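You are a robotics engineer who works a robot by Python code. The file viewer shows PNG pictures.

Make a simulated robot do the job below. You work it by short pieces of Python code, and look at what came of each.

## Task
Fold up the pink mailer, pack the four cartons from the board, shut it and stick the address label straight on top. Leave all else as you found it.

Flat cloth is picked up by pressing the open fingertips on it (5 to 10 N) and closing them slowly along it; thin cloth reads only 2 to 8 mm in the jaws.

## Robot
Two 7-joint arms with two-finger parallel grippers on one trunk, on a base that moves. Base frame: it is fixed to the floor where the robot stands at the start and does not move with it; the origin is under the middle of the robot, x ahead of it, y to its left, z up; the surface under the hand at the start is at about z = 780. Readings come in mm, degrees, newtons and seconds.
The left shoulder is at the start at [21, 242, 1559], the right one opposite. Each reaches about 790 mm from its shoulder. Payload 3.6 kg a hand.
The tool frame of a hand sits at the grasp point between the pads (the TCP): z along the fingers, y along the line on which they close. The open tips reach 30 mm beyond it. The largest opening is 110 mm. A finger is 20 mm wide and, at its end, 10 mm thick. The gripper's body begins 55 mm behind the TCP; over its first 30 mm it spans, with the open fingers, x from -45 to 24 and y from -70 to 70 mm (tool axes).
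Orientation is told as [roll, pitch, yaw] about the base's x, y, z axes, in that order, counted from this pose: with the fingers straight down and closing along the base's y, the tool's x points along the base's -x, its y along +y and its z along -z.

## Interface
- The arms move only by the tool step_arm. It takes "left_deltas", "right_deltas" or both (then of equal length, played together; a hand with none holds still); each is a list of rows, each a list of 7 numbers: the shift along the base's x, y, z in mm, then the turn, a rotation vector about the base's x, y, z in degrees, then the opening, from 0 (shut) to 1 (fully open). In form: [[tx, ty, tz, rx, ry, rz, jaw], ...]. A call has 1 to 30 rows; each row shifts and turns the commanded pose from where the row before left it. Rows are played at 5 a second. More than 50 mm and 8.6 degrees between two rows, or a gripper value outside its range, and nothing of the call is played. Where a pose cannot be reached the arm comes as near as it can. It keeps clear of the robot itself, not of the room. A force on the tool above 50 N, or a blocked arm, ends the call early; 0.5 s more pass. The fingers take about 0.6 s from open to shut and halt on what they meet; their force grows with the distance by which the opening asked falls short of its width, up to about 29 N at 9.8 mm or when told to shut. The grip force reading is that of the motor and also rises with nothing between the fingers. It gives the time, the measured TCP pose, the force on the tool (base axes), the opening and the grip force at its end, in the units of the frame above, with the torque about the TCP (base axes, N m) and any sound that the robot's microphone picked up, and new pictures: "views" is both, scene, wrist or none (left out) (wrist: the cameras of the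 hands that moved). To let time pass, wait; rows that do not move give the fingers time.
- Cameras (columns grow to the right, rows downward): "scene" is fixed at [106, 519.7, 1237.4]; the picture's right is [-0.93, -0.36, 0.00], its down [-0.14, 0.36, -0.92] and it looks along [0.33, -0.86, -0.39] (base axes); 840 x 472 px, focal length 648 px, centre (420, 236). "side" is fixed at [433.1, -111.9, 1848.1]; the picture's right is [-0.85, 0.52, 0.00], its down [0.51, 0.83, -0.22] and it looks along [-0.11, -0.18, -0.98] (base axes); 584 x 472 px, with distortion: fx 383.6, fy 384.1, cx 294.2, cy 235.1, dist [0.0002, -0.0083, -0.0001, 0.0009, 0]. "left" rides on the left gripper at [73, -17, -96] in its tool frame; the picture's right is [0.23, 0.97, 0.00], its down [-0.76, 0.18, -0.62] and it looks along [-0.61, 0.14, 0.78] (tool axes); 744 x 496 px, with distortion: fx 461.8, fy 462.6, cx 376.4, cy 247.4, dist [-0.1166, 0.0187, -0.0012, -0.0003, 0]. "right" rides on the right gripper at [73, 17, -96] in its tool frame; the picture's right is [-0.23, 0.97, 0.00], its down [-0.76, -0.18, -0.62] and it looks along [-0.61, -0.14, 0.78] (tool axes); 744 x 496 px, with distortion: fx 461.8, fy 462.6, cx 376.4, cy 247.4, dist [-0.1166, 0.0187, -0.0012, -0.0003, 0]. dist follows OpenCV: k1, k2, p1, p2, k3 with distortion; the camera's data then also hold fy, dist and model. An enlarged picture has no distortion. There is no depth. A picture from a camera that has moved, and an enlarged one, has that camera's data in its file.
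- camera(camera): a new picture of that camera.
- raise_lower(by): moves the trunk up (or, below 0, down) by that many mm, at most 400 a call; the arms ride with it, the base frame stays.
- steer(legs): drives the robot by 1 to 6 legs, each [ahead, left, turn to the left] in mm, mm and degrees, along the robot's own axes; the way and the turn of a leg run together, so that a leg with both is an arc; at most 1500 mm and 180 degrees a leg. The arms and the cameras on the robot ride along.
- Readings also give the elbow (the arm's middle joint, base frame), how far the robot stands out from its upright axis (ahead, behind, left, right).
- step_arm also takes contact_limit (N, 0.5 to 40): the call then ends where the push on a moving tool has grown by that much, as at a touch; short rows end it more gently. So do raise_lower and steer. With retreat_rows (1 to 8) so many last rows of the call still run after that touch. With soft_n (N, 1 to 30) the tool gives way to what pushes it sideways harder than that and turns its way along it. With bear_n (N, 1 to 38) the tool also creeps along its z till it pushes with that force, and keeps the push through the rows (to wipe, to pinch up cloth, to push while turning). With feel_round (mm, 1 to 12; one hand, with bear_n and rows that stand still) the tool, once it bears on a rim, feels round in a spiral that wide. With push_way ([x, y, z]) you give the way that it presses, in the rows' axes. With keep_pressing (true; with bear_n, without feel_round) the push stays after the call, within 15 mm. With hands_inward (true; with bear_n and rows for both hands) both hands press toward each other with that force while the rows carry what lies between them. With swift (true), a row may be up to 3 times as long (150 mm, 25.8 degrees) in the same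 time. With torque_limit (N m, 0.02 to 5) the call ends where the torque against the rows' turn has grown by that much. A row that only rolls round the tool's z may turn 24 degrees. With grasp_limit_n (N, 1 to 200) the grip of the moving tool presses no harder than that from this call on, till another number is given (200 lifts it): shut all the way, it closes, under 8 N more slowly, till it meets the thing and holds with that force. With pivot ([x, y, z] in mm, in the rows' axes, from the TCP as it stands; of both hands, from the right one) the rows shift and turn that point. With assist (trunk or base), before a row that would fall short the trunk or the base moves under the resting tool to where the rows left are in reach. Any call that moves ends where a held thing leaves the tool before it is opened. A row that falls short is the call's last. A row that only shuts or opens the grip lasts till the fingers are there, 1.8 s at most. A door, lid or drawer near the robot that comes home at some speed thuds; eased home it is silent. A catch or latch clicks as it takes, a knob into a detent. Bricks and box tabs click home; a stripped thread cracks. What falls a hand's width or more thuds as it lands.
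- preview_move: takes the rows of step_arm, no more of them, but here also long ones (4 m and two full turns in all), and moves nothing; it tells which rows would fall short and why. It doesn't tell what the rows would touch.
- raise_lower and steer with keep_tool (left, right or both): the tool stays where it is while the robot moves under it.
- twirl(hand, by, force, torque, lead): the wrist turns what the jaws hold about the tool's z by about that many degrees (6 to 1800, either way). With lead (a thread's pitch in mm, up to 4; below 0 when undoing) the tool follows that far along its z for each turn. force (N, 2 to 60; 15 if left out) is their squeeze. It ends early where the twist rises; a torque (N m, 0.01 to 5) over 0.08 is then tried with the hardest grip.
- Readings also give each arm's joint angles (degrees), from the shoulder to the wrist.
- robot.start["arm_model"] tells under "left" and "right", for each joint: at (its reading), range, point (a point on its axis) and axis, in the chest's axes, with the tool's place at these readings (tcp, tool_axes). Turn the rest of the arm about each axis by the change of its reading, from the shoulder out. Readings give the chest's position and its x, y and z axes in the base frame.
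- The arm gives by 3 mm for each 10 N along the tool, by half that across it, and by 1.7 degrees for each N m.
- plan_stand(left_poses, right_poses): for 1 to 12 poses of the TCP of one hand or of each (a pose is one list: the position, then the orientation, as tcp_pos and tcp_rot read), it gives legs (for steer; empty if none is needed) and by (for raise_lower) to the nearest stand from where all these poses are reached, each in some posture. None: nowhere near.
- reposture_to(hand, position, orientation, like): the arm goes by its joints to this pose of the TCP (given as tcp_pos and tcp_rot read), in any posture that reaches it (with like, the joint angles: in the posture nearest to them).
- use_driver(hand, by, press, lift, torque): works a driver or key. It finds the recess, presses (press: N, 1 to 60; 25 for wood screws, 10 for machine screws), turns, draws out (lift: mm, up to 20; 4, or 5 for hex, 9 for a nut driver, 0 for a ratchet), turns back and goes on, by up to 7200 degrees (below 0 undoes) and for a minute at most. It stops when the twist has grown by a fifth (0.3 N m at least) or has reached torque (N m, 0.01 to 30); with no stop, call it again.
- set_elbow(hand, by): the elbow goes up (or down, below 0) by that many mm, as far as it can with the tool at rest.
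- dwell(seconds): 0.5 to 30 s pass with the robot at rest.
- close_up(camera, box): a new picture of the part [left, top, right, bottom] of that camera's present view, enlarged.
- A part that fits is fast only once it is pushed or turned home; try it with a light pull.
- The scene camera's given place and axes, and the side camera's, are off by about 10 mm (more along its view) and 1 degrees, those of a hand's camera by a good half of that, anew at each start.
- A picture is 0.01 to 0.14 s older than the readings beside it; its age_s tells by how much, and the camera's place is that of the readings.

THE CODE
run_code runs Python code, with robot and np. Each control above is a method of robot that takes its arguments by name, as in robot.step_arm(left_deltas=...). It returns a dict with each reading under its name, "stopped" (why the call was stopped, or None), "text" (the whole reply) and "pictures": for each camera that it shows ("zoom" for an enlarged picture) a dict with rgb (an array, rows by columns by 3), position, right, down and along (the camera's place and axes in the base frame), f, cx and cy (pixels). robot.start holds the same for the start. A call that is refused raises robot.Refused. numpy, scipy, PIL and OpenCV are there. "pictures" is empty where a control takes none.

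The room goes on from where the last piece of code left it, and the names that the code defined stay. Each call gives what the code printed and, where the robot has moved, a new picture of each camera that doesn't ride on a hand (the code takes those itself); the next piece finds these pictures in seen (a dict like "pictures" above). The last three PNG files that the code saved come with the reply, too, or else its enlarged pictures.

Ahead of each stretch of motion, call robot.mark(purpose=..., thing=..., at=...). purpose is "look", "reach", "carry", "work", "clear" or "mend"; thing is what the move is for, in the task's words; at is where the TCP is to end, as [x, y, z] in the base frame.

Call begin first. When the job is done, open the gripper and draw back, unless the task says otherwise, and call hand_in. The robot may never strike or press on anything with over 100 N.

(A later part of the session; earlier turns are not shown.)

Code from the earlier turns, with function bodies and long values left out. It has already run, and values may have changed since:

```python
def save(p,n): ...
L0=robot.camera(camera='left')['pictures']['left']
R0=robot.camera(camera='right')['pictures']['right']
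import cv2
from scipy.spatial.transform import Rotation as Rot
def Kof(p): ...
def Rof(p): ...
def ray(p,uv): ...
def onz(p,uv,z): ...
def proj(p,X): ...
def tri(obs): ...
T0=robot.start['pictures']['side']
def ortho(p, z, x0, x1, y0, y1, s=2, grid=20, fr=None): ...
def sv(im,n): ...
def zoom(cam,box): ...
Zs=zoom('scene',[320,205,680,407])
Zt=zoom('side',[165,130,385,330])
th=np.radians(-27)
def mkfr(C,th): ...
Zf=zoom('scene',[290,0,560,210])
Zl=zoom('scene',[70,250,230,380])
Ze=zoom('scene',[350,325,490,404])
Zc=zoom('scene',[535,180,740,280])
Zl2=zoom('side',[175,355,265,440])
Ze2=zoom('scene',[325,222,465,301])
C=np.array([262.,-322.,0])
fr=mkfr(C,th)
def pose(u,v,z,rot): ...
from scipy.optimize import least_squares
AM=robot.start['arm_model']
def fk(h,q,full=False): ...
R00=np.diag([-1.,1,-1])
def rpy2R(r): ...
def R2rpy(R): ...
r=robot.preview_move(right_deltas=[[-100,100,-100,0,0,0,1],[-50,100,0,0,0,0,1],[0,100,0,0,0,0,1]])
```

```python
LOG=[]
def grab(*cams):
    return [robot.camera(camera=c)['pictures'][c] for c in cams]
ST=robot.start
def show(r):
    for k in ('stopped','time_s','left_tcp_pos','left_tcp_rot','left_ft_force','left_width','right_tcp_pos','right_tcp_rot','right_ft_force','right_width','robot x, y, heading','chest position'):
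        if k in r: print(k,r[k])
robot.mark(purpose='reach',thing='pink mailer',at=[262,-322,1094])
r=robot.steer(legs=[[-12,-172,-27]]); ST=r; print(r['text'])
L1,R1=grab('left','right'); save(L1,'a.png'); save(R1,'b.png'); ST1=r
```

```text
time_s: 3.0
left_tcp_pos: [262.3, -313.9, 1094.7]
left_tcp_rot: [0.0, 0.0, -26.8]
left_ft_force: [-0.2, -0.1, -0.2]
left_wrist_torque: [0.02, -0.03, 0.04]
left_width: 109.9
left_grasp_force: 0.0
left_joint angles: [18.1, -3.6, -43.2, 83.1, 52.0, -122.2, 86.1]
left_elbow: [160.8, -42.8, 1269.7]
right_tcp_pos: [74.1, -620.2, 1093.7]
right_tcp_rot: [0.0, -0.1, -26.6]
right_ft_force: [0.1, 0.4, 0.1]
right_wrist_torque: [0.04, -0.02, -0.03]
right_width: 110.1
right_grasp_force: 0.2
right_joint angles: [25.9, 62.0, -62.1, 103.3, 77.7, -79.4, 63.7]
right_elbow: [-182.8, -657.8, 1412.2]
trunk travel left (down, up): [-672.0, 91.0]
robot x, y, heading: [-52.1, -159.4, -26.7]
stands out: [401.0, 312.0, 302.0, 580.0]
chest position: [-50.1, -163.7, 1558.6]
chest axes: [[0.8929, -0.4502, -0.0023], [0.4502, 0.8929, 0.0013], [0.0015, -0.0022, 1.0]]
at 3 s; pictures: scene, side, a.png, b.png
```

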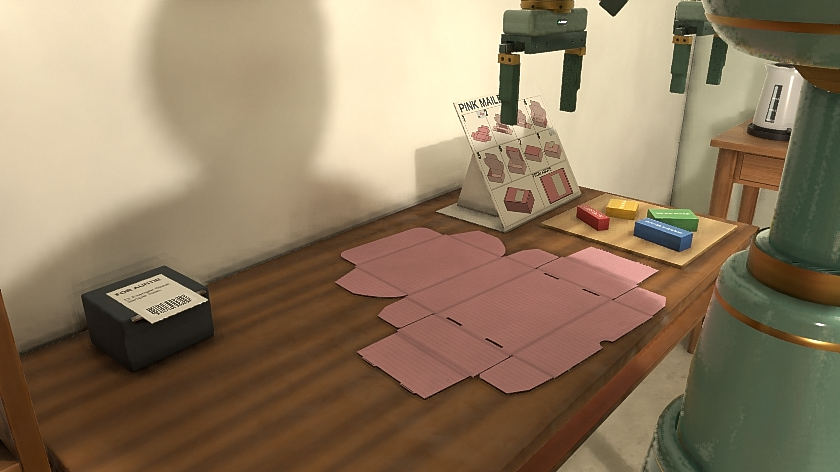

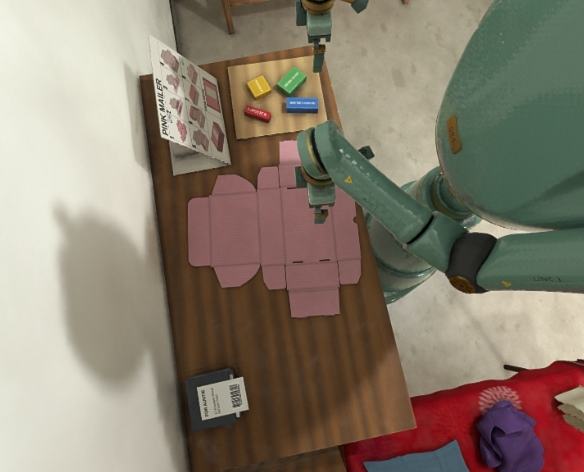

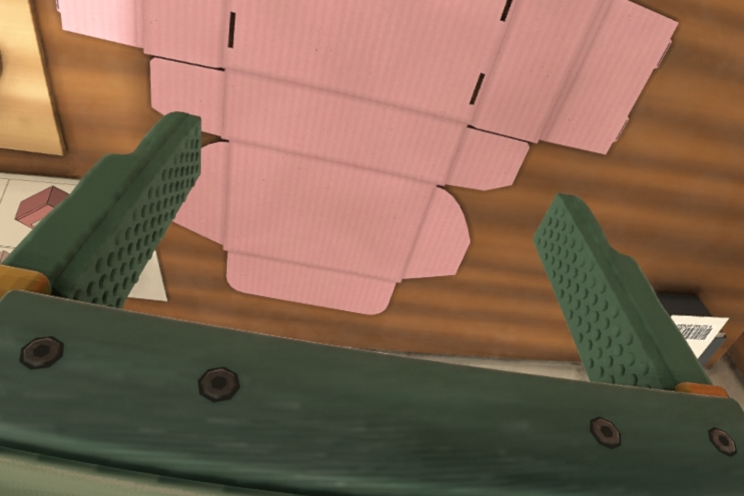

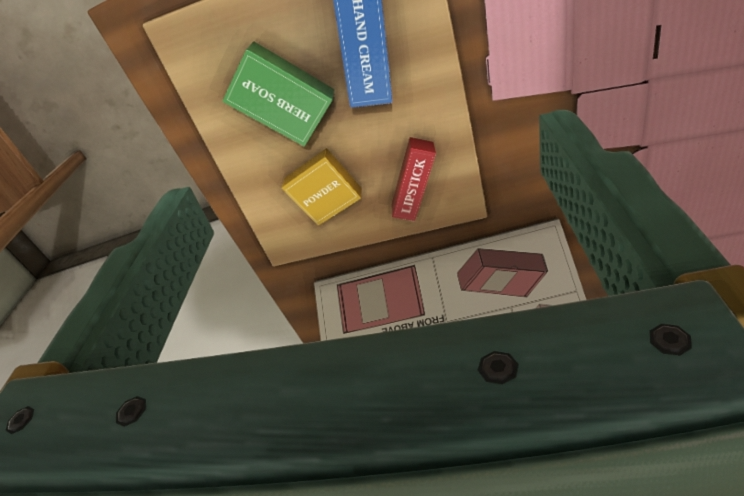

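```python
T1,S1=seen['side'],seen['scene']
Zcart=zoom('side',[220,45,340,145]); save(Zcart,'c.png')
Zt1=zoom('side',[165,130,385,330])
robot.mark(purpose='reach',thing='pink mailer',at=[262,-314,975])
r=robot.raise_lower(by=-120); ST=r; ST2=r; show(r)
L2,R2=grab('left','right'); save(L2,'a.png'); save(R2,'b.png')
```

```text
stopped None
time_s 5.0
left_tcp_pos [262.7, -312.9, 975.6]
left_tcp_rot [0.0, 0.0, -26.7]
left_ft_force [0.3, 0.1, 0.9]
left_width 109.9
right_tcp_pos [74.8, -618.4, 975.8]
right_tcp_rot [0.0, -0.1, -26.6]
right_ft_force [-0.2, 1.1, 0.9]
right_width 110.1
robot x, y, heading [-52.0, -159.2, -26.6]
chest position [-44.5, -162.4, 1440.0]
at 5 s; pictures: scene, side, c.png, a.png, b.png
```

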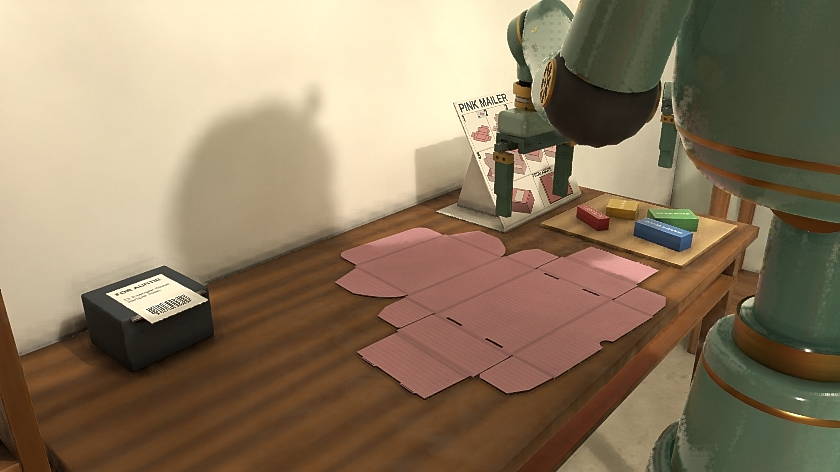

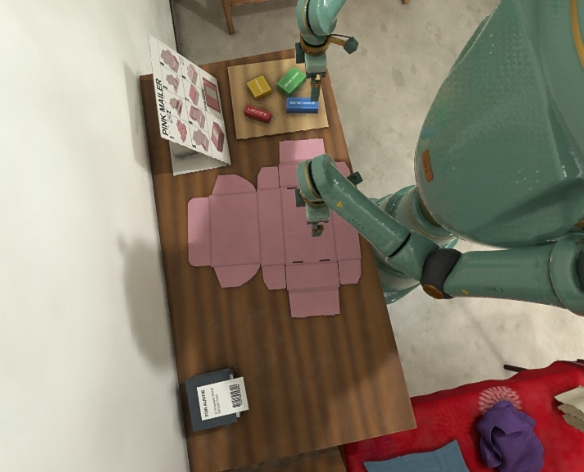

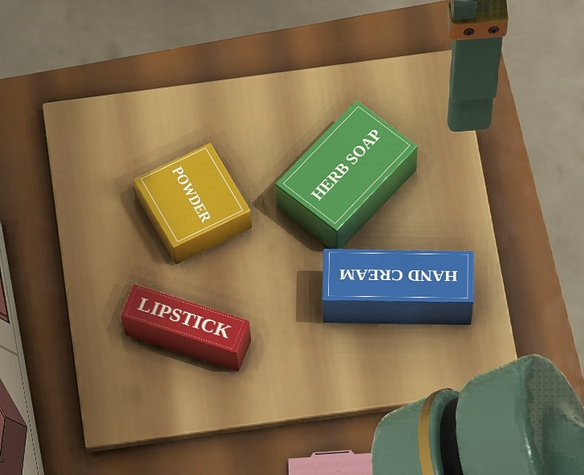

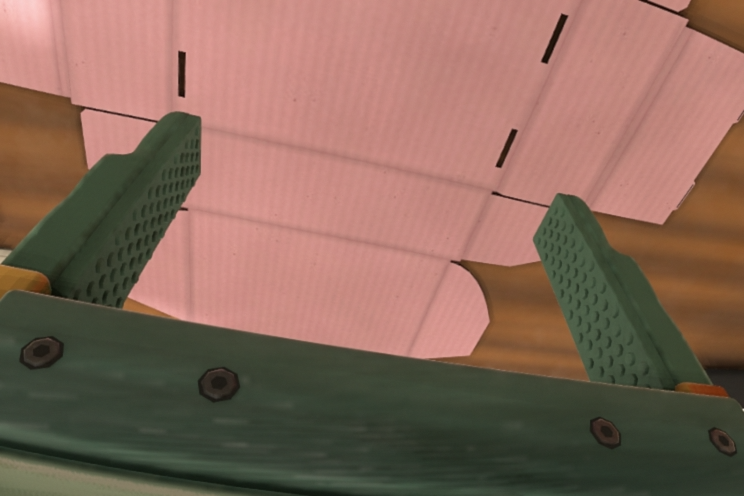

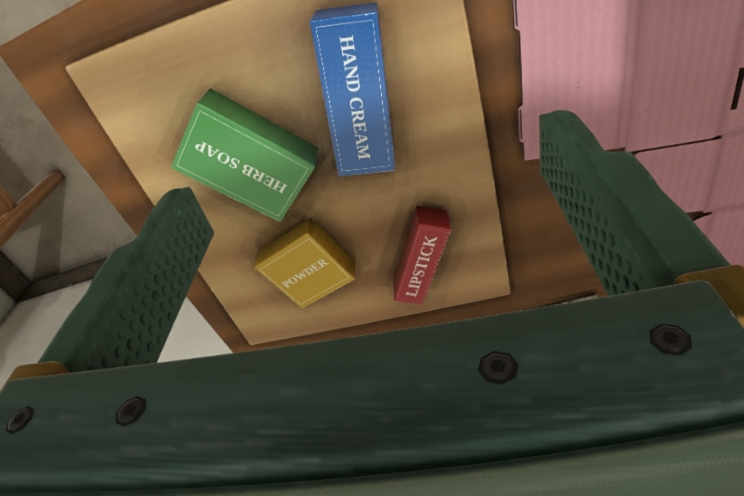

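```python
print(ST['chest axes'],ST['left_joint angles'],ST['right_joint angles'])
from scipy.ndimage import map_coordinates, gaussian_filter
CAL={c:np.zeros(6) for c in('scene','side','left','right')}
def corr(p,cam,cal=None):
    e=CAL[cam] if cal is None else cal
    q=dict(p);R=Rof(p)
    Rn=Rot.from_rotvec(np.radians(e[3:])).as_matrix()@R
    q['position']=np.array(p['position'])+R.T@e[:3];q['right'],q['down'],q['along']=Rn
    return q
# zoom views share the axes of their camera
def pj(p,X):
    c=(np.atleast_2d(X)-p['position'])@Rof(p).T
    a=c[:,0]/c[:,2];b=c[:,1]/c[:,2];r2=a*a+b*b
    d=p.get('dist',np.zeros(5));k=1+d[0]*r2+d[1]*r2*r2
    uv=np.stack([(a*k+2*d[2]*a*b+d[3]*(r2+2*a*a))*p['f']+p['cx'],(b*k+d[2]*(r2+2*b*b)+2*d[3]*a*b)*p.get('fy',p['f'])+p['cy']],1)
    uv[(c[:,2]<=0)|(r2>2.5)]=-1e4
    return uv
# segments of left half: (u0,v0,u1,v1), outward normal is to the left of the direction
SEG=[(-140.8,15,-140.8,110),(-138.6,118,-135.8,152),(-134,158,-124.5,177),(-120,179.7,-80,179.7),
 (-68.6,190,-65.8,255),(-20,258.3,20,258.3),(65.8,255,68.6,190),(80,179.7,120,179.7),(124.5,177,134,158),(135.8,152,137.5,135),
 (206,164.5,249,164.5),(253.5,161,271.5,109),(285,100,320,100),(342.8,75,342.8,2),
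 (25,111.4,50,111.4),(50,107,25,107),(-50,111.4,-25,111.4),(-25,107,-50,107)]
SEG=np.array(SEG,float); sg=np.ones(len(SEG)); sg[14:]=-1
def segpts(SEG,off):
    P=[];N=[];I=[]
    for i,s in enumerate(SEG):
        a,b=s[:2],s[2:];d=b-a;Ln=np.linalg.norm(d);n=np.array([-d[1],d[0]])/Ln*sg[i]
        for t in np.linspace(0,1,max(4,int(Ln/5))):
            p=a+t*d+n*(off[i,0]*(1-t)+off[i,1]*t)
            for m in(1,-1): P.append([p[0],p[1]*m]);N.append([n[0],n[1]*m]);I.append(i)
    return np.array(P),np.array(N),np.array(I)
views=[('scene',Zs),('side',Zt),('side',Zt1),('left',L0),('left',L1),('left',L2),('right',R0),('right',R1),('right',R2)]
def toW(P,b):
    t=np.radians(b[2]);return np.stack([b[0]+P[:,0]*np.cos(t)-P[:,1]*np.sin(t),b[1]+P[:,0]*np.sin(t)+P[:,1]*np.cos(t),np.full(len(P),b[3])],1)
def measure(p,b,off,rng):
    P,N,I=segpts(SEG,off);s=np.arange(-rng,rng+.01,.2);out=[]
    im=p['rgb'].astype(float);H,W=im.shape[:2]
    for j in range(len(P)):
        ss=s if I[j]<14 else s[np.abs(s)<=min(rng,3)]
        uv=pj(p,toW(P[j]+ss[:,None]*N[j],b))
        if uv.min()<2 or uv[:,0].max()>W-3 or uv[:,1].max()>H-3: continue
        c=np.stack([map_coordinates(im[:,:,k],[uv[:,1],uv[:,0]],order=1) for k in range(3)],1)
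        B=c[:,2];g=-np.gradient(B);k=np.argmax(g[2:-2])+2
        i0=c[max(0,k-12)];i1=c[min(len(ss)-1,k+12)]
        if not(i0[0]>i0[1]*1.15 and i0[2]>i0[1]*.8 and i0[2]-i1[2]>25 and i1[0]>=i1[1]): continue
        lo,hi=max(0,k-8),min(len(ss),k+9);w=np.clip(g[lo:hi],0,None)**2
        out.append((j,*((uv[lo:hi]*w[:,None]).sum(0)/w.sum())))
    return np.array(out)
# per-view coarse starts
b0=np.array([262,-327,-27.2,782.]);off=np.zeros((len(SEG),2))
def bstart(du,dv,t): 
    c=mkfr(np.array([255.,-300,0]),np.radians(-27))([du,dv,0]);return np.array([c[0],c[1],t,782.])
starts=[bstart(5,-2,-27.6),bstart(15,-17.5,-27),bstart(15,-17.5,-27),b0,b0,b0,bstart(21,-22.5,-27.6),bstart(21,-22.5,-27.6),bstart(21,-22.5,-27.6)]
def unproj(p,uv,b):
    n=cv2.undistortPoints(uv.reshape(-1,1,2).astype(float),Kof(p),np.array(p.get('dist',np.zeros(5)),float)).reshape(-1,2)
    v=np.c_[n,np.ones(len(n))]@Rof(p);X=p['position']+v*((b[3]-p['position'][2])/v[:,2])[:,None]
    t=np.radians(b[2]);d=X[:,:2]-b[:2];return np.stack([d[:,0]*np.cos(t)+d[:,1]*np.sin(t),-d[:,0]*np.sin(t)+d[:,1]*np.cos(t)],1)
MS=[]
for (cam,p),b in zip(views,starts):
    b=b.copy()
    for rng in(12,8,4,3):
        m=measure(p,b,off,rng);P,N,I=segpts(SEG,off);j=m[:,0].astype(int)
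        f=lambda x:np.r_[((unproj(p,m[:,1:],x)-P[j])*N[j]).sum(1),(x[3]-782)/10]
        b=least_squares(f,b,loss='cauchy',f_scale=rng/4).x
    MS.append(m);print(cam,len(m),b,np.median(np.abs(f(b))).round(2))
```

```text
[[0.893, -0.4499, -0.0145], [0.45, 0.893, 0.0002], [0.0129, -0.0067, 0.9999]] [18.0, -3.6, -43.2, 84.0, 51.8, -122.7, 86.5] [23.7, 61.9, -58.8, 104.2, 77.2, -80.6, 63.7]
scene 294 [ 261.8 -323.7  -27.7  771. ] 0.46
side 246 [ 260.2 -322.3  -27.   783.7] 0.18
side 235 [ 260.2 -322.3  -27.   783.8] 0.17
left 55 [ 265.3 -321.   -27.4  780.9] 0.1
left 164 [ 265.4 -321.9  -27.5  783.5] 0.19
left 113 [ 265.3 -321.6  -27.4  783.4] 0.39
right 135 [ 264.5 -326.7  -27.9  780. ] 0.16
right 36 [ 263.9 -328.9  -27.7  782.2] 0.07
right 17 [ 263.4 -328.7  -27.9  780.4] 0.03
at 5 s; pictures: none, as the robot has not moved
```

```python
cams=['scene','side','left','right']
P0,N0,I0=segpts(SEG,off)
def bundle(extra=None,zprior=(782.5,4)):
    def f(x):
        b=x[:4];cal=dict(zip(cams,x[4:28].reshape(4,6)));of=x[28:].reshape(-1,2)
        P,N,I=segpts(SEG,of);res=[]
        for (cam,p),m in zip(views,MS):
            j=m[:,0].astype(int);e=((unproj(corr(p,cam,cal[cam]),m[:,1:],b)-P[j])*N[j]).sum(1)/(1.0 if cam=='scene' else .5)
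            res.append(np.sign(e)*np.sqrt(np.log1p(e*e)))
        for c in cams:
            s=np.array([7,7,10,.7,.7,.7]) if c in('scene','side') else np.array([3.5,3.5,5,.4,.4,.4])
            res.append(cal[c]/s)
        res+= [of.ravel()/2,[(b[3]-zprior[0])/zprior[1]],[(of[0]-of[0]).sum(),(of[14:16,0].sum()*0)]]
        if extra: res.append(extra(b,cal))
        return np.concatenate(res)
    x0=np.r_[265,-324,-27.5,782.5,np.zeros(24),np.zeros(len(SEG)*2)]
    s=least_squares(f,x0,x_scale=1.0);J=s.jac;cov=np.linalg.inv(J.T@J)
    return s.x,np.sqrt(np.diag(cov))
x,sd=bundle();np.set_printoptions(precision=2)
print(x[:4],sd[:4]);print(x[4:28].reshape(4,6));print(sd[4:28].reshape(4,6));print(x[28:].reshape(-1,2).T)
ZL=zoom('left',[490,170,640,270]);ZL2=zoom('left',[110,90,260,190]);ZR=zoom('right',[500,90,650,190]);ZR2=zoom('right',[110,170,260,270])
def toolR(r,h): return rpy2R(r[h+'_tcp_rot'])
def fingerlines(r,h,w=None):
    w=r[h+'_width'] if w is None else w
    R=toolR(r,h);T=np.array(r[h+'_tcp_pos']);L=[]
    for s in(1,-1):
        c=[[x_,s*(w/2+y_),30] for x_,y_ in((10,0),(-10,0),(-10,10),(10,10))]
        for i in range(4):
            L.append([c[i],c[(i+1)%4]]);L.append([c[i],[c[i][0],c[i][1],5]])
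    return np.array(L)@R.T+T
def draw(p,lines,col=(0,255,255),im=None):
    im=np.ascontiguousarray(p['rgb'].copy()) if im is None else im
    for a,b in lines:
        uv=pj(p,np.linspace(a,b,8))
        for k in range(7):
            if np.abs(uv[k:k+2]).max()<5000: cv2.line(im,tuple((uv[k]*16).astype(int)),tuple((uv[k+1]*16).astype(int)),col,1,cv2.LINE_AA,4)
    return im
for i,c in enumerate(cams): CAL[c]=x[4+6*i:10+6*i]
sv(np.hstack([draw(corr(z,'left'),fingerlines(ST,'left')) for z in(ZL2,ZL)]),'a.png')
sv(np.hstack([draw(corr(z,'right'),fingerlines(ST,'right')) for z in(ZR2,ZR)]),'b.png')
Zf2=zoom('scene',[480,130,690,230]);sv(draw(corr(Zf2,'scene'),np.r_[fingerlines(ST,'left'),fingerlines(ST,'right')]),'c.png')
```

```text
[ 261.55 -324.25  -27.48  782.02] [1.22 1.68 0.15 2.24]
[[ 3.6  -4.5   2.31 -0.29  0.13 -0.03]
 [-2.55 -1.76  3.37  0.04 -0.01 -0.43]
 [-1.96 -2.4  -0.74 -0.14  0.17  0.05]
 [ 2.44 -1.55 -3.17 -0.01 -0.19  0.4 ]]
[[1.13 2.19 1.84 0.02 0.14 0.06]
 [1.63 2.44 2.34 0.08 0.08 0.15]
 [1.63 1.47 1.82 0.03 0.1  0.12]
 [1.82 1.57 1.84 0.06 0.11 0.12]]
[[-0.51 -0.68 -0.43 -0.18  0.33 -0.09  0.07 -0.2  -0.62 -0.18 -0.23 -0.33 -0.1  -0.38  0.23 -0.17  0.15 -0.19]
 [-0.46 -0.15 -0.68 -0.07  0.19 -0.1   0.1  -0.06 -0.32 -0.7  -0.25  0.28 -0.05 -0.32  0.23 -0.23  0.18 -0.08]]
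at 5 s; pictures: a.png, b.png, c.png
```

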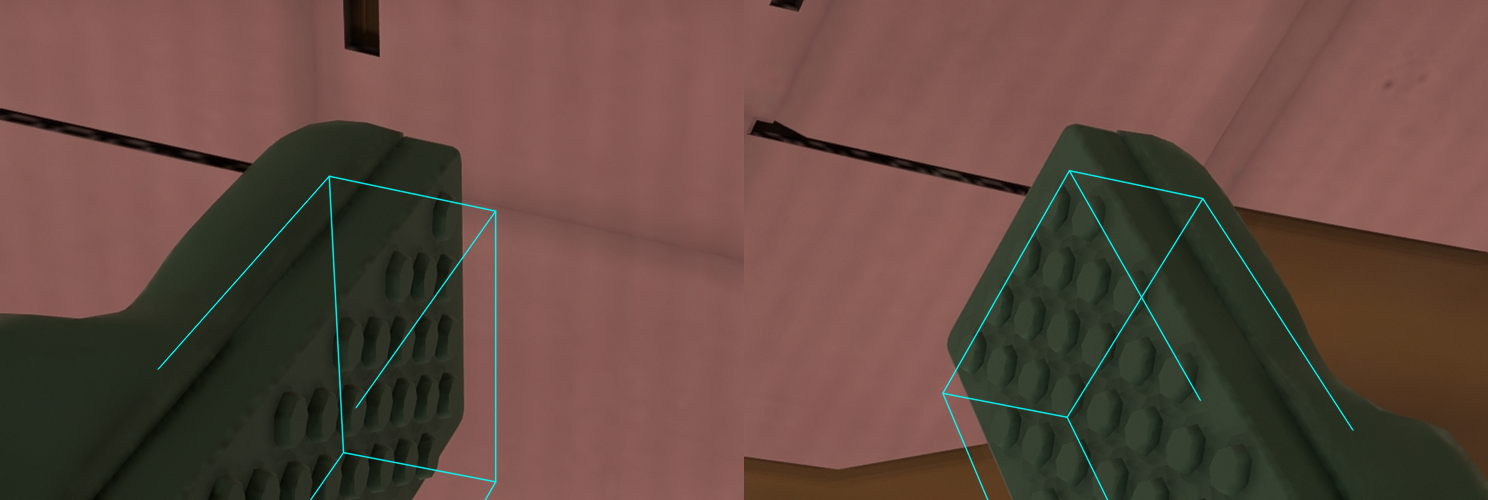

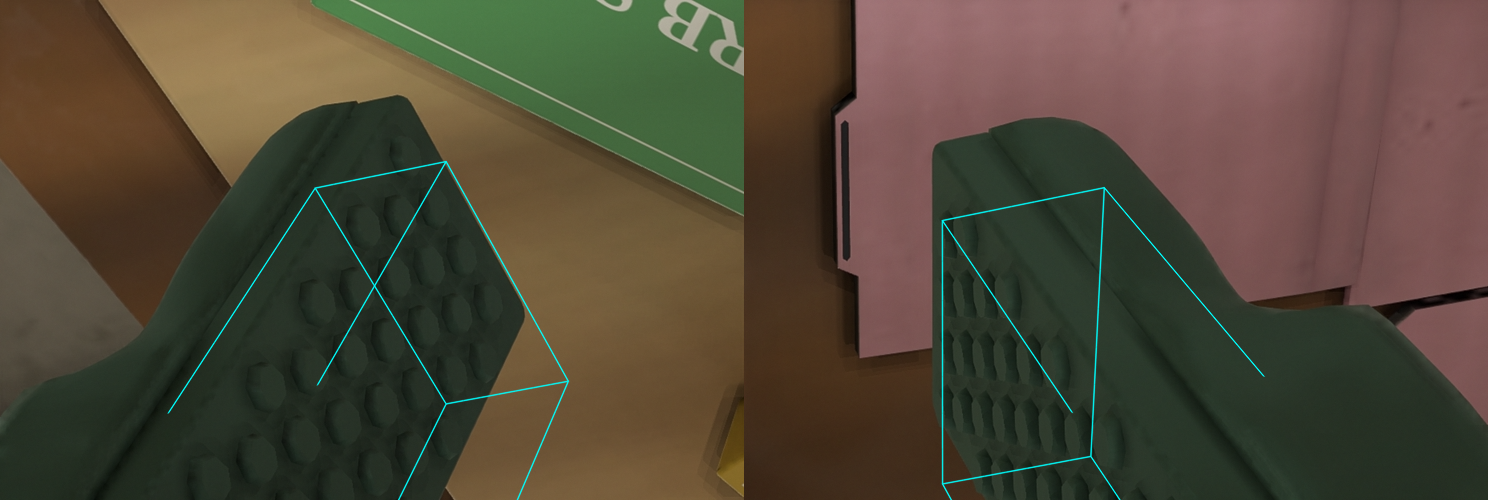

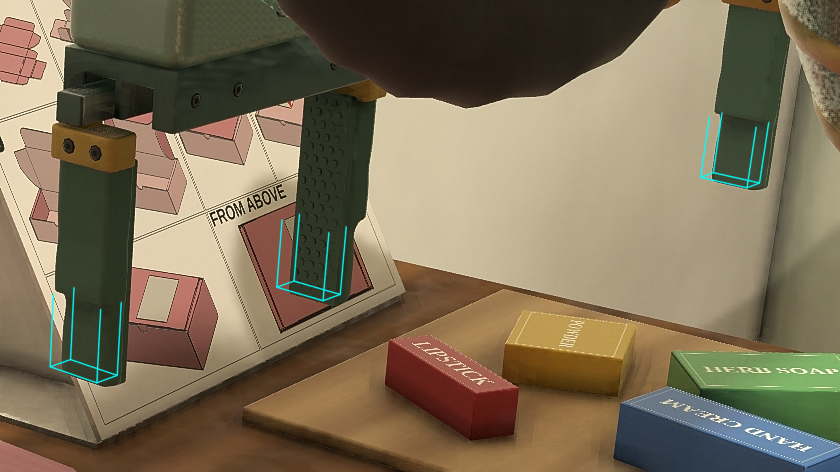

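```python
def tp(r,h,p): return np.array(r[h+'_tcp_pos'])+toolR(r,h)@np.array(p,float)
FO=[('left',ZL2,tp(ST,'left',[9.7,-55,30]),(461,149),5),('left',ZL2,tp(ST,'left',[-9.7,-55,30]),(464,413),5),
    ('left',ZL,tp(ST,'left',[9.7,55,30]),(330,122),5),('left',ZL,tp(ST,'left',[-9.7,55,30]),(202,345),5),
    ('right',ZR2,tp(ST,'right',[9.7,-55,30]),(405,94),5),('right',ZR2,tp(ST,'right',[-9.7,-55,30]),(526,317),5),
    ('right',ZR,tp(ST,'right',[9.7,55,30]),(189,143),5),('right',ZR,tp(ST,'right',[-9.7,55,30]),(188,410),5)]
for h,s,d in(('left',60,(9,3)),('left',-60,(11,3)),('right',60,(8,3))):
    X=tp(ST,h,[0,s,30]);FO.append(('scene',Zf2,X,pj(corr(Zf2,'scene'),X)[0]+d,3))
def extra(b,cal): return np.concatenate([(pj(corr(p,c,cal[c]),X)[0]-uv)/s for c,p,X,uv,s in FO])
x,sd=bundle(extra)
print(x[:4],sd[:4]);print(x[4:28].reshape(4,6));print(x[28:].reshape(-1,2).T)
for i,c in enumerate(cams): CAL[c]=x[4+6*i:10+6*i]
print(extra(None,CAL))
B0=x[:4].copy()
fr=mkfr(np.array([B0[0],B0[1],0]),np.radians(B0[2]))
zz=[zoom('left',[440,0,744,200])]
sv(ortho(corr(zz[0],'left'),B0[3],-80,150,80,280,5,10,fr),'a.png')
sv(ortho(corr(Zt1,'side'),B0[3],-200,380,-330,290,1.7,20,fr),'b.png')
sv(ortho(corr(R2,'right'),B0[3],-100,250,-560,-90,2.2,20,fr),'c.png')
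```

```text
[ 266.37 -324.49  -27.3   780.98] [0.51 0.31 0.02 0.32]
[[ 1.42 -4.6   0.17 -0.28  0.3   0.05]
 [-6.5   1.23 -0.2   0.03  0.   -0.25]
 [-1.46  0.83  1.87 -0.1   0.02  0.2 ]
 [ 4.23  3.12 -0.55 -0.1  -0.21  0.57]]
[[ 0.23  0.08  0.47  0.51  0.8   0.95  0.16  0.51 -0.08  0.18  0.36  0.58  0.25  0.62 -0.22  0.27 -0.26  0.19]
 [ 0.27  0.61  0.22  0.61  0.65  0.96  0.2   0.52  0.23 -0.34  0.34  1.15  0.29  0.67 -0.21  0.2  -0.23  0.31]]
[ 0.85 -0.46  0.55  1.38 -0.87  0.2  -0.43  0.19  0.59 -0.14  0.92 -0.28 -0.76  0.52 -0.43  0.5   1.58 -0.83  0.69 -0.71  1.5  -0.56]
at 5 s; pictures: a.png, b.png, c.png
```

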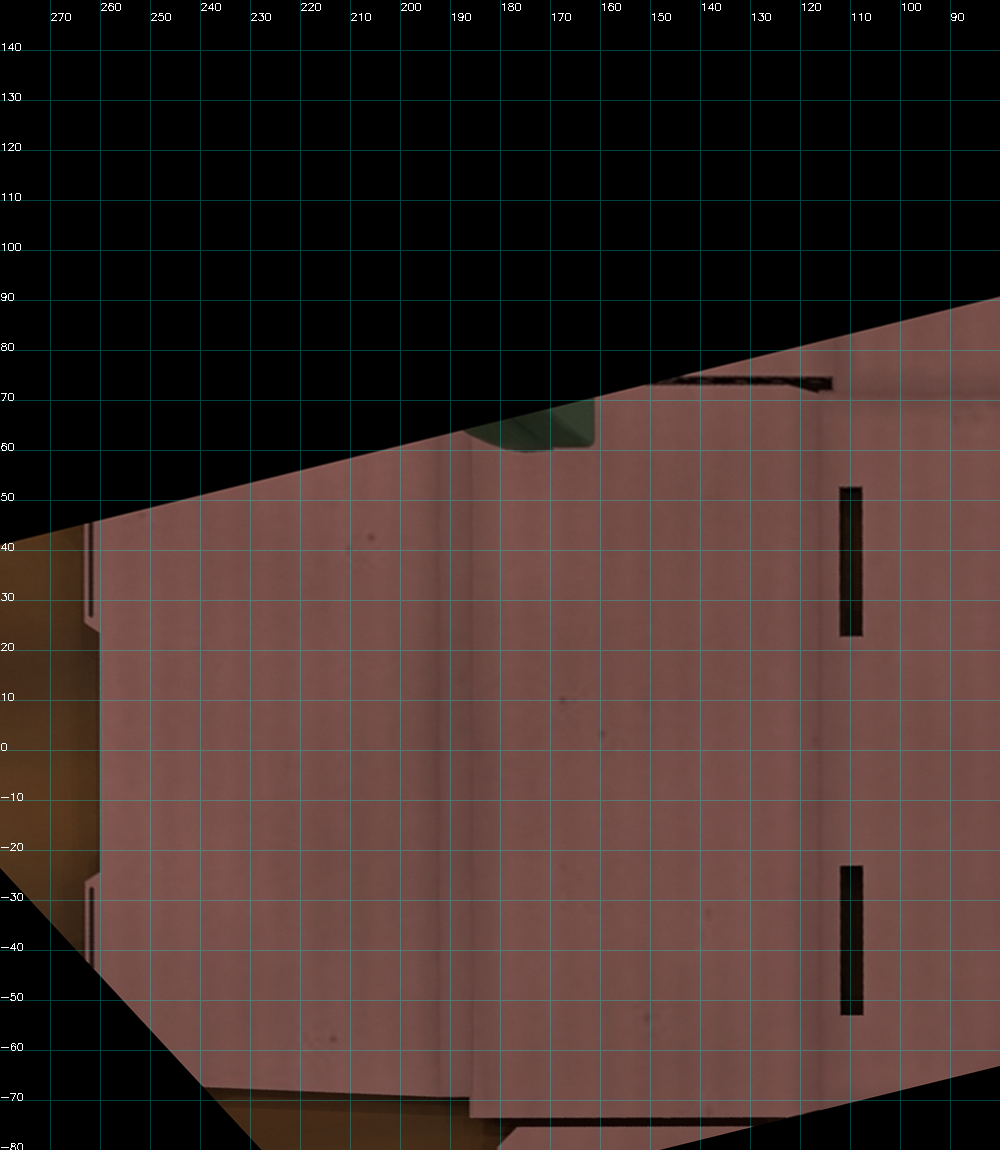

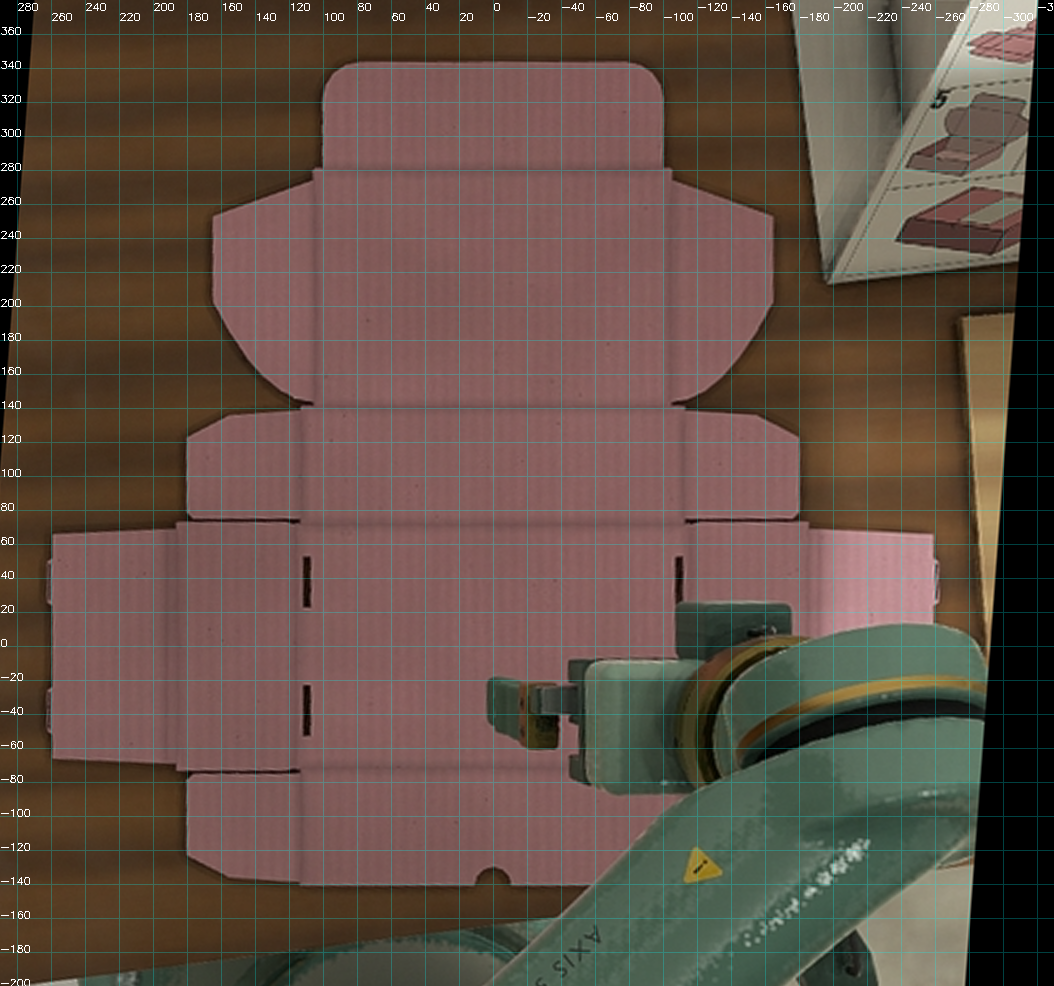

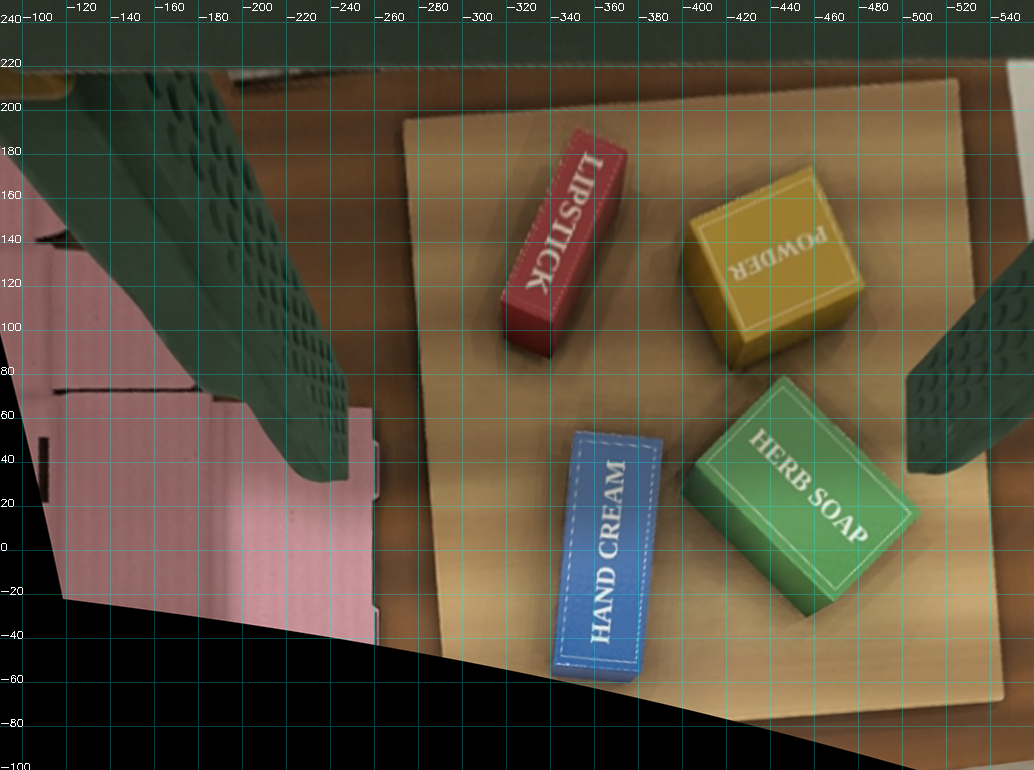

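```python
BX=dict(c=np.array([B0[0],B0[1],778.5]),th=B0[2])
def RB(): return Rot.from_euler('z',BX['th'],degrees=True).as_matrix()
def W(p): return np.array(p,float)@RB().T+BX['c']
def Bf(p): return (np.array(p,float)-BX['c'])@RB()
def rx(a): return Rot.from_euler('x',a,degrees=True).as_matrix()
def ry(a): return Rot.from_euler('y',a,degrees=True).as_matrix()
def rz(a): return Rot.from_euler('z',a,degrees=True).as_matrix()
# hand boxes: (lo,hi) in tool frame
def handboxes(h,w):
    s=-1 if h=='left' else 1;Bs={}
    for k,g in(('p',1),('m',-1)):
        for n,xx,t,z0,z1 in(('tip',10,10,4,30),('fin',11,15,-38,4),('clamp',12,18,-55,-38)):
            y=sorted([g*w/2,g*(w/2+t)]);Bs[n+k]=([-xx,y[0],z0],[xx,y[1],z1])
    Bs['body']=([-24,-70,-110],[24,70,-55]);Bs['box']=([-45,-38,-105],[-24,38,-55])
    Bs['flange']=([-40,-40,-140],[40,40,-110]);Bs['wrist']=([-48,-48,-240],[48,48,-140])
    Bs['cam']=([58,s*20-22,-135],[110,s*20+22,-85]);Bs['rod']=([35,s*14-12,-138],[75,s*14+12,-115])
    return Bs
def boxlines(lo,hi):
    c=np.array([[x,y,z] for x in(lo[0],hi[0]) for y in(lo[1],hi[1]) for z in(lo[2],hi[2])],float)
    return np.array([[c[i],c[j]] for i in range(8) for j in range(i+1,8) if bin(i^j).count('1')==1])
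def handlines(r,h):
    L=np.concatenate([boxlines(*b) for b in handboxes(h,r[h+'_width']).values()])
    return L@toolR(r,h).T+np.array(r[h+'_tcp_pos'])
z1=zoom('side',[270,0,390,110]);z2=zoom('side',[270,140,390,250])
sv(np.hstack([draw(corr(z1,'side'),handlines(ST,'right')),draw(corr(z2,'side'),handlines(ST,'left'))]),'a.png')
sv(draw(corr(Zf,'scene'),handlines(robot.start,'left')),'b.png')
sv(draw(corr(S1,'scene'),np.r_[handlines(ST1,'left'),handlines(ST1,'right')]),'c.png')
S2=corr(seen['scene'],'scene')
ax=np.array([-50,-160,0.])
for uv in[(800,232),(677,130),(690,170),(720,200),(765,260),(703,350),(735,320)]:
    o,v=ray(S2,uv);t=((ax-o)[:2]@v[:2])/(v[:2]@v[:2]);X=o+t*v;print(uv,X,np.linalg.norm((X-ax)[:2]))
```

```text
(800, 232) [ -28.23 -164.27 1002.49] 22.186209293241326
(677, 130) [  97.48 -161.71 1093.61] 147.4857809919893
(690, 170) [  79.65 -164.89 1053.7 ] 129.74433903288877
(720, 200) [  47.17 -168.25 1024.82] 97.52272451755057
(765, 260) [  -4.12 -167.34  967.14] 46.46212417201829
(703, 350) [  36.3  -168.69  850.5 ] 86.73197327904049
(735, 320) [  11.27 -168.41  893.76] 61.841748639278514
at 5 s; pictures: a.png, b.png, c.png
```

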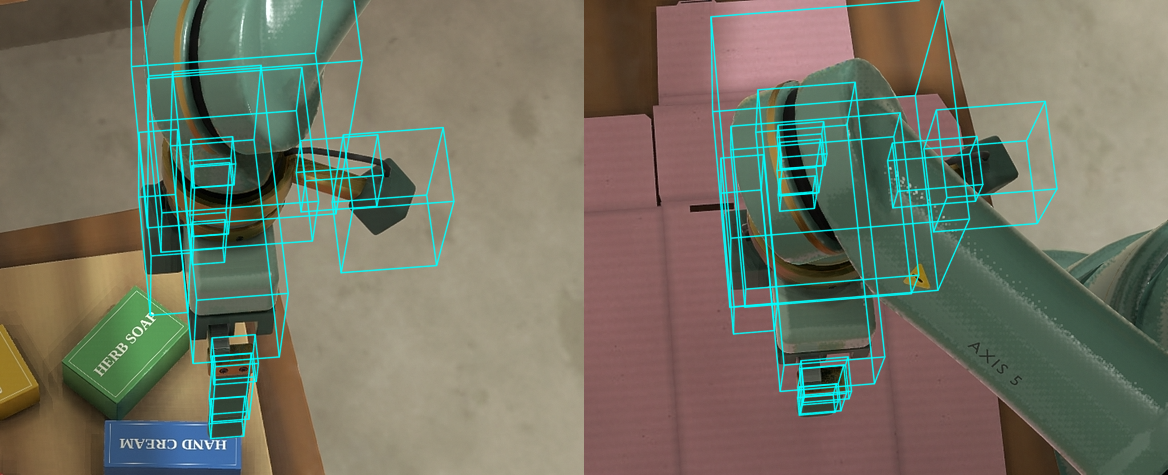

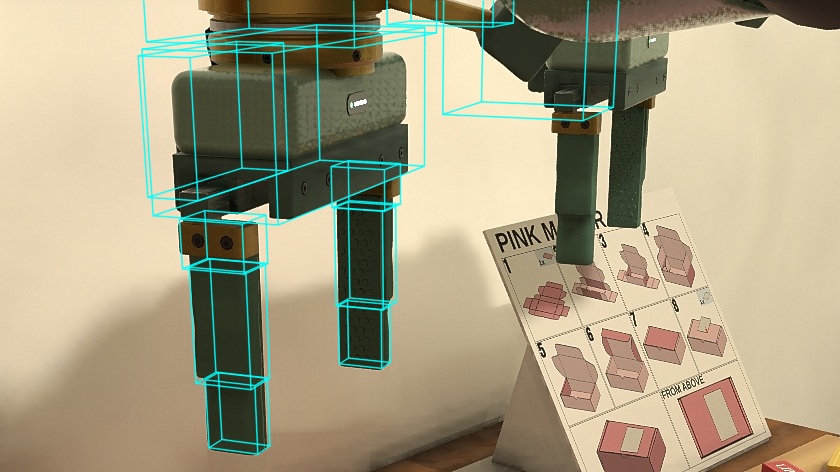

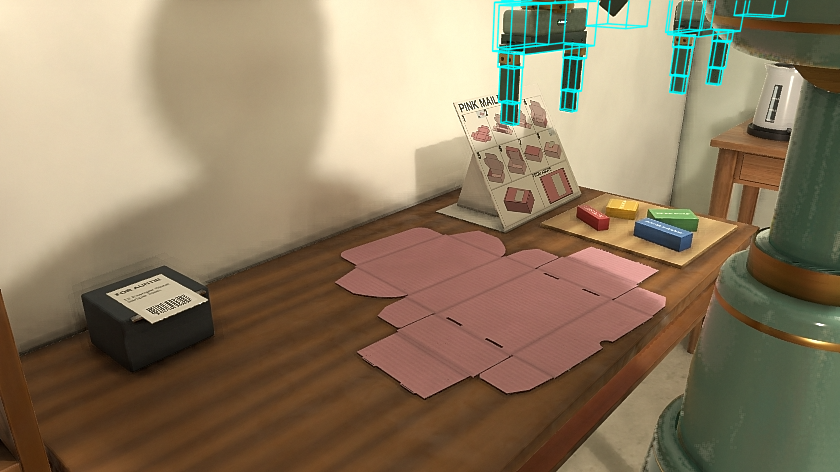

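```python
robot.mark(purpose='reach',thing='pink mailer',at=[263,-313,976])
r=robot.raise_lower(by=-180,keep_tool='both'); ST=r; print(r['text'])
print(Bf(r['chest position']),Bf(r['left_tcp_pos']),Bf(r['right_tcp_pos']))
```

```text
time_s: 6.3
left_tcp_pos: [262.3, -314.3, 975.6]
left_tcp_rot: [0.0, 0.0, -26.7]
left_ft_force: [-0.5, -0.8, 0.2]
left_wrist_torque: [0.0, 0.0, -0.01]
left_width: 109.9
left_grasp_force: 0.1
left_joint angles: [16.9, -5.9, -39.8, 90.2, 55.8, -134.4, 91.4]
left_elbow: [152.2, -48.7, 1116.2]
left hand out of reach, approached as far as the arm can: row 1
right_tcp_pos: [75.2, -618.7, 975.4]
right_tcp_rot: [0.0, -0.1, -26.6]
right_ft_force: [0.8, -0.3, 0.4]
right_wrist_torque: [-0.02, -0.01, -0.04]
right_width: 110.1
right_grasp_force: 0.1
right_joint angles: [25.5, 65.6, -57.7, 110.0, 81.0, -84.3, 66.9]
right_elbow: [-187.2, -664.8, 1272.5]
trunk travel left (down, up): [-518.0, 245.0]
robot x, y, heading: [-52.0, -159.2, -26.6]
stands out: [400.0, 312.0, 300.0, 590.0]
chest position: [-43.6, -164.5, 1405.9]
chest axes: [[0.8928, -0.4498, -0.0223], [0.45, 0.893, 0.0002], [0.0199, -0.0102, 0.9998]]
[-348.83    0.02  627.4 ] [ -8.29   7.19 197.1 ] [ -34.96 -349.12  196.9 ]
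at 6 s; pictures: scene, side
```

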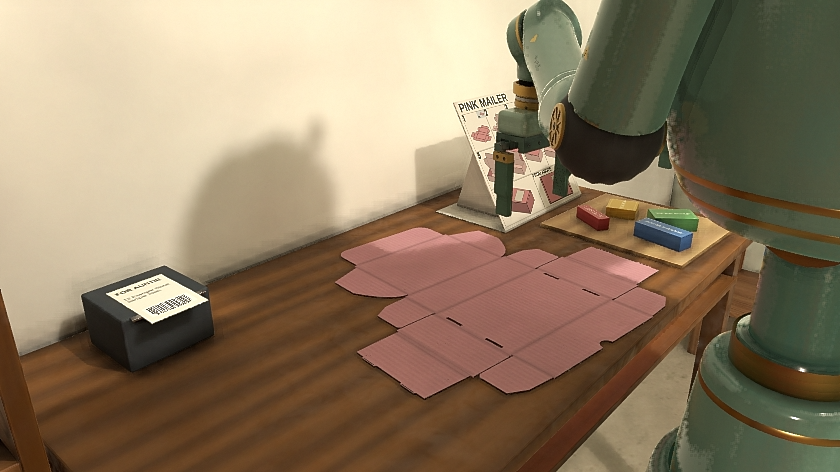

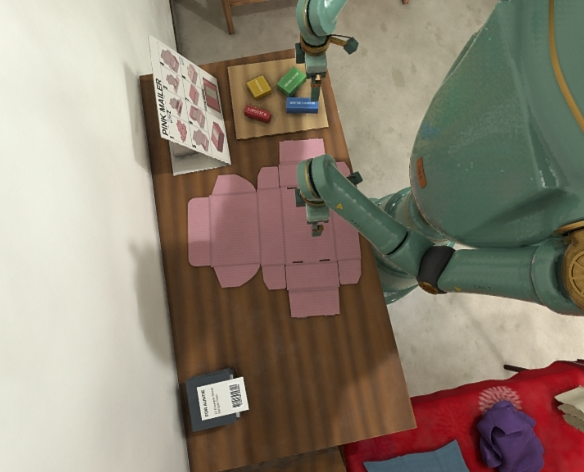

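```python
def ik(h,Pw,Rw,st=None,q0=None,elb=None):
    st=ST if st is None else st
    Rc=np.array(st['chest axes']).T;pc=np.array(st['chest position'])
    P=Rc.T@(Pw-pc);R=Rc.T@Rw;q0=np.array(st[h+'_joint angles']) if q0 is None else np.array(q0)
    lo,hi=np.array(AM[h]['range']).T
    def f(q):
        p,r_,pts=fk(h,q,True)
        e=[p-P,np.degrees(Rot.from_matrix(r_@R.T).as_rotvec())*3,(q-q0)*.01]
        if elb is not None: e.append([(q[1]-elb)*.1])
        return np.concatenate(e)
    s=least_squares(f,np.clip(q0,lo+.1,hi-.1),bounds=(lo,hi));p,r_,pts=fk(h,s.x,True)
    return s.x,np.linalg.norm(s.fun[:6]),Bf(pts@Rc.T+pc)
print(np.array(ST['chest axes']).T@fk('left',ST['left_joint angles'])[0]+ST['chest position'], np.array(ST['chest axes'])@fk('left',ST['left_joint angles'])[0]+ST['chest position'],ST['left_tcp_pos'])
def ori(yaw=0,pitch=0,roll=0):
    "box frame. yaw about the vertical first; pitch>0: tips point away from the robot; roll>0: tips point to the left"
    return rx(roll)@ry(-pitch)@rz(yaw)@R00
def cur(h,st=None):
    st=ST if st is None else st
    return Bf(st[h+'_tcp_pos']),RB().T@toolR(st,h),st[h+'_width']
def at(p,R,w,loc=(0,0,30)):
    "pose that puts tool point loc at box point p"
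    return (np.array(p,float)-R@np.array(loc,float),R,w)
CMD={}
def sync(*hs):
    for h in hs:
        p,R,w=cur(h);CMD[h]=(p,R,CMD[h][2] if h in CMD else 110.)
sync('left','right')
def interp(a,b,t):
    rv=Rot.from_matrix(b[1]@a[1].T).as_rotvec()
    return (a[0]+(b[0]-a[0])*t,Rot.from_rotvec(rv*t).as_matrix()@a[1],a[2]+(b[2]-a[2])*t)
def dist2(a,b): return np.linalg.norm(b[0]-a[0]),np.degrees(Rot.from_matrix(b[1]@a[1].T).magnitude())
def dense(a,wps,mm=30,deg=7.5,n=None):
    "way points -> one pose per row"
    out=[]
    for b in wps:
        d,g=dist2(a,b);k=n or max(1,int(np.ceil(max(d/mm,g/deg)-1e-6)))
        out+=[interp(a,b,(i+1)/k) for i in range(k)];a=b
    return out
def flow(a,wps,mm=30,deg=7.5,n=None,sm=2):
    "as dense, but evenly spaced with rounded corners"
    P=[a]+list(wps);c=np.r_[0,np.cumsum([max(dist2(P[i],P[i+1])[0]/mm,dist2(P[i],P[i+1])[1]/deg,1e-3) for i in range(len(P)-1)])]
    k=n or int(np.ceil(c[-1]));out=[]
    for s in np.linspace(0,c[-1],k+1):
        i=min(np.searchsorted(c,s,side='right')-1,len(P)-2);out.append(interp(P[i],P[i+1],(s-c[i])/(c[i+1]-c[i])))
    for _ in range(sm):
        out=[out[0]]+[interp(out[i],interp(out[i-1],out[i+1],.5),.5) for i in range(1,k)]+[out[-1]]
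    return out[1:]
def rows(a,path):
    o=[]
    for b in path:
        o.append([*map(float,RB()@(b[0]-a[0])),*map(float,RB()@np.degrees(Rot.from_matrix(b[1]@a[1].T).as_rotvec())),float(np.clip(b[2]/110,0,1))]);a=b
    return o
def pad(L,Rr):
    if L and Rr:
        n=max(len(L),len(Rr));L=L+[L[-1]]*(n-len(L));Rr=Rr+[Rr[-1]]*(n-len(Rr))
    return L,Rr
def prev(L=None,R=None):
    L,R=pad(L,R);k={}
    for h,p in(('left',L),('right',R)):
        if p:
            if len(p)>30: p=[p[int(i)] for i in np.round(np.linspace(0,len(p)-1,30))]
            k[h+'_deltas']=rows(CMD[h],p)
    return robot.preview_move(**k)['text']
BASE=set(robot.start.keys())
def rep(r,hs=('left','right')):
    print('t',r['time_s'],'stopped:',r['stopped'])
    for h in hs:
        p,R,w=cur(h,r);print(' ',h,'tcp',p,'tip',p+30*R[:,2],'z',R[:,2],'w',w,'grip',r[h+'_grasp_force'],'F',RB().T@np.array(r[h+'_ft_force']),'cmd-meas',CMD[h][0]-p,'q',r[h+'_joint angles'])
    for l in r['text'].split('\n'):
        if l.split(':')[0] not in BASE: print('  >',l)
def go(L=None,R=None,quiet=False,**kw):
    global ST
    L,R=pad(L,R);n=len(L or R)
    for i in range(0,n,30):
        k={}
        for h,p in(('left',L),('right',R)):
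            if p: k[h+'_deltas']=rows(CMD[h],p[i:i+30])
        r=robot.step_arm(**k,**kw);ST=r;LOG.append(r)
        for h,p in(('left',L),('right',R)):
            if p: CMD[h]=p[i:i+30][-1]
        if r['stopped']: break
    if not quiet: rep(r)
    return r
def mark(purpose,thing,pose): robot.mark(purpose=purpose,thing=thing,at=[float(x) for x in W(pose[0]).round(1)])
RF=ori(-90,3);print(RF)
HOLD=ori(0,20)
hl=at([-146,80,165],RF,110,(0,55*np.sign(-RF[0,1]),30));hr=at([10,-70,165],HOLD,0)
print(hl[0],hr[0])
for e in(0,20,40,60,80):
    for h,p in(('left',hl),('right',hr)):
        q,er,pts=ik(h,W(p[0]),RB()@p[1],elb=e);print(h,q,round(er,1),pts[3])
pl=flow(CMD['left'],[hl]);pr=flow(CMD['right'],[hr],n=len(pl));print(len(pl),prev(pl,pr))
```

```text
[ 261.89 -312.88  975.72] [275.34  -3.13 990.4 ] [262.3, -314.3, 975.6]
[[-0.    1.    0.05]
 [ 1.    0.    0.  ]
 [-0.    0.05 -1.  ]]
[-92.65  80.   197.84] [ -0.26 -70.   193.19]
left [  -3.98    1.61  -34.47  115.74   49.14 -138.19   -4.64] 0.0 [-336.15  234.4   314.02]
right [  91.01    3.06 -144.32  107.13   59.65  -59.14  148.34] 0.0 [ -14.57 -237.81  601.99]
left [  15.15   20.12  -57.19  115.74   67.92 -130.48   19.08] 0.0 [-244.78  327.32  338.44]
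right [  22.99   20.38  -61.36  107.12   46.36 -109.53   98.54] 0.0 [-201.59 -324.61  352.38]
left [  40.81   28.14  -85.67  115.75   74.08 -110.09   30.52] 0.0 [-147.22  365.48  405.9 ]
right [  44.55   26.08  -86.97  107.13   55.58 -100.05  115.11] 0.0 [-123.88 -350.19  414.87]
left [  43.17   28.27  -88.26  115.76   74.3  -108.08   31.25] 0.1 [-139.42  366.13  413.01]
right [ 45.98  26.14 -88.65 107.14  55.98 -99.23 116.02] 0.1 [-119.31 -350.44  419.48]
left [  43.77   28.3   -88.92  115.77   74.35 -107.55   31.42] 0.1 [-137.48  366.29  414.87]
right [ 46.39  26.16 -89.13 107.15  56.09 -98.98 116.26] 0.1 [-118.02 -350.54  420.82]
13 every row is in reach
at 6 s; pictures: scene, side
```

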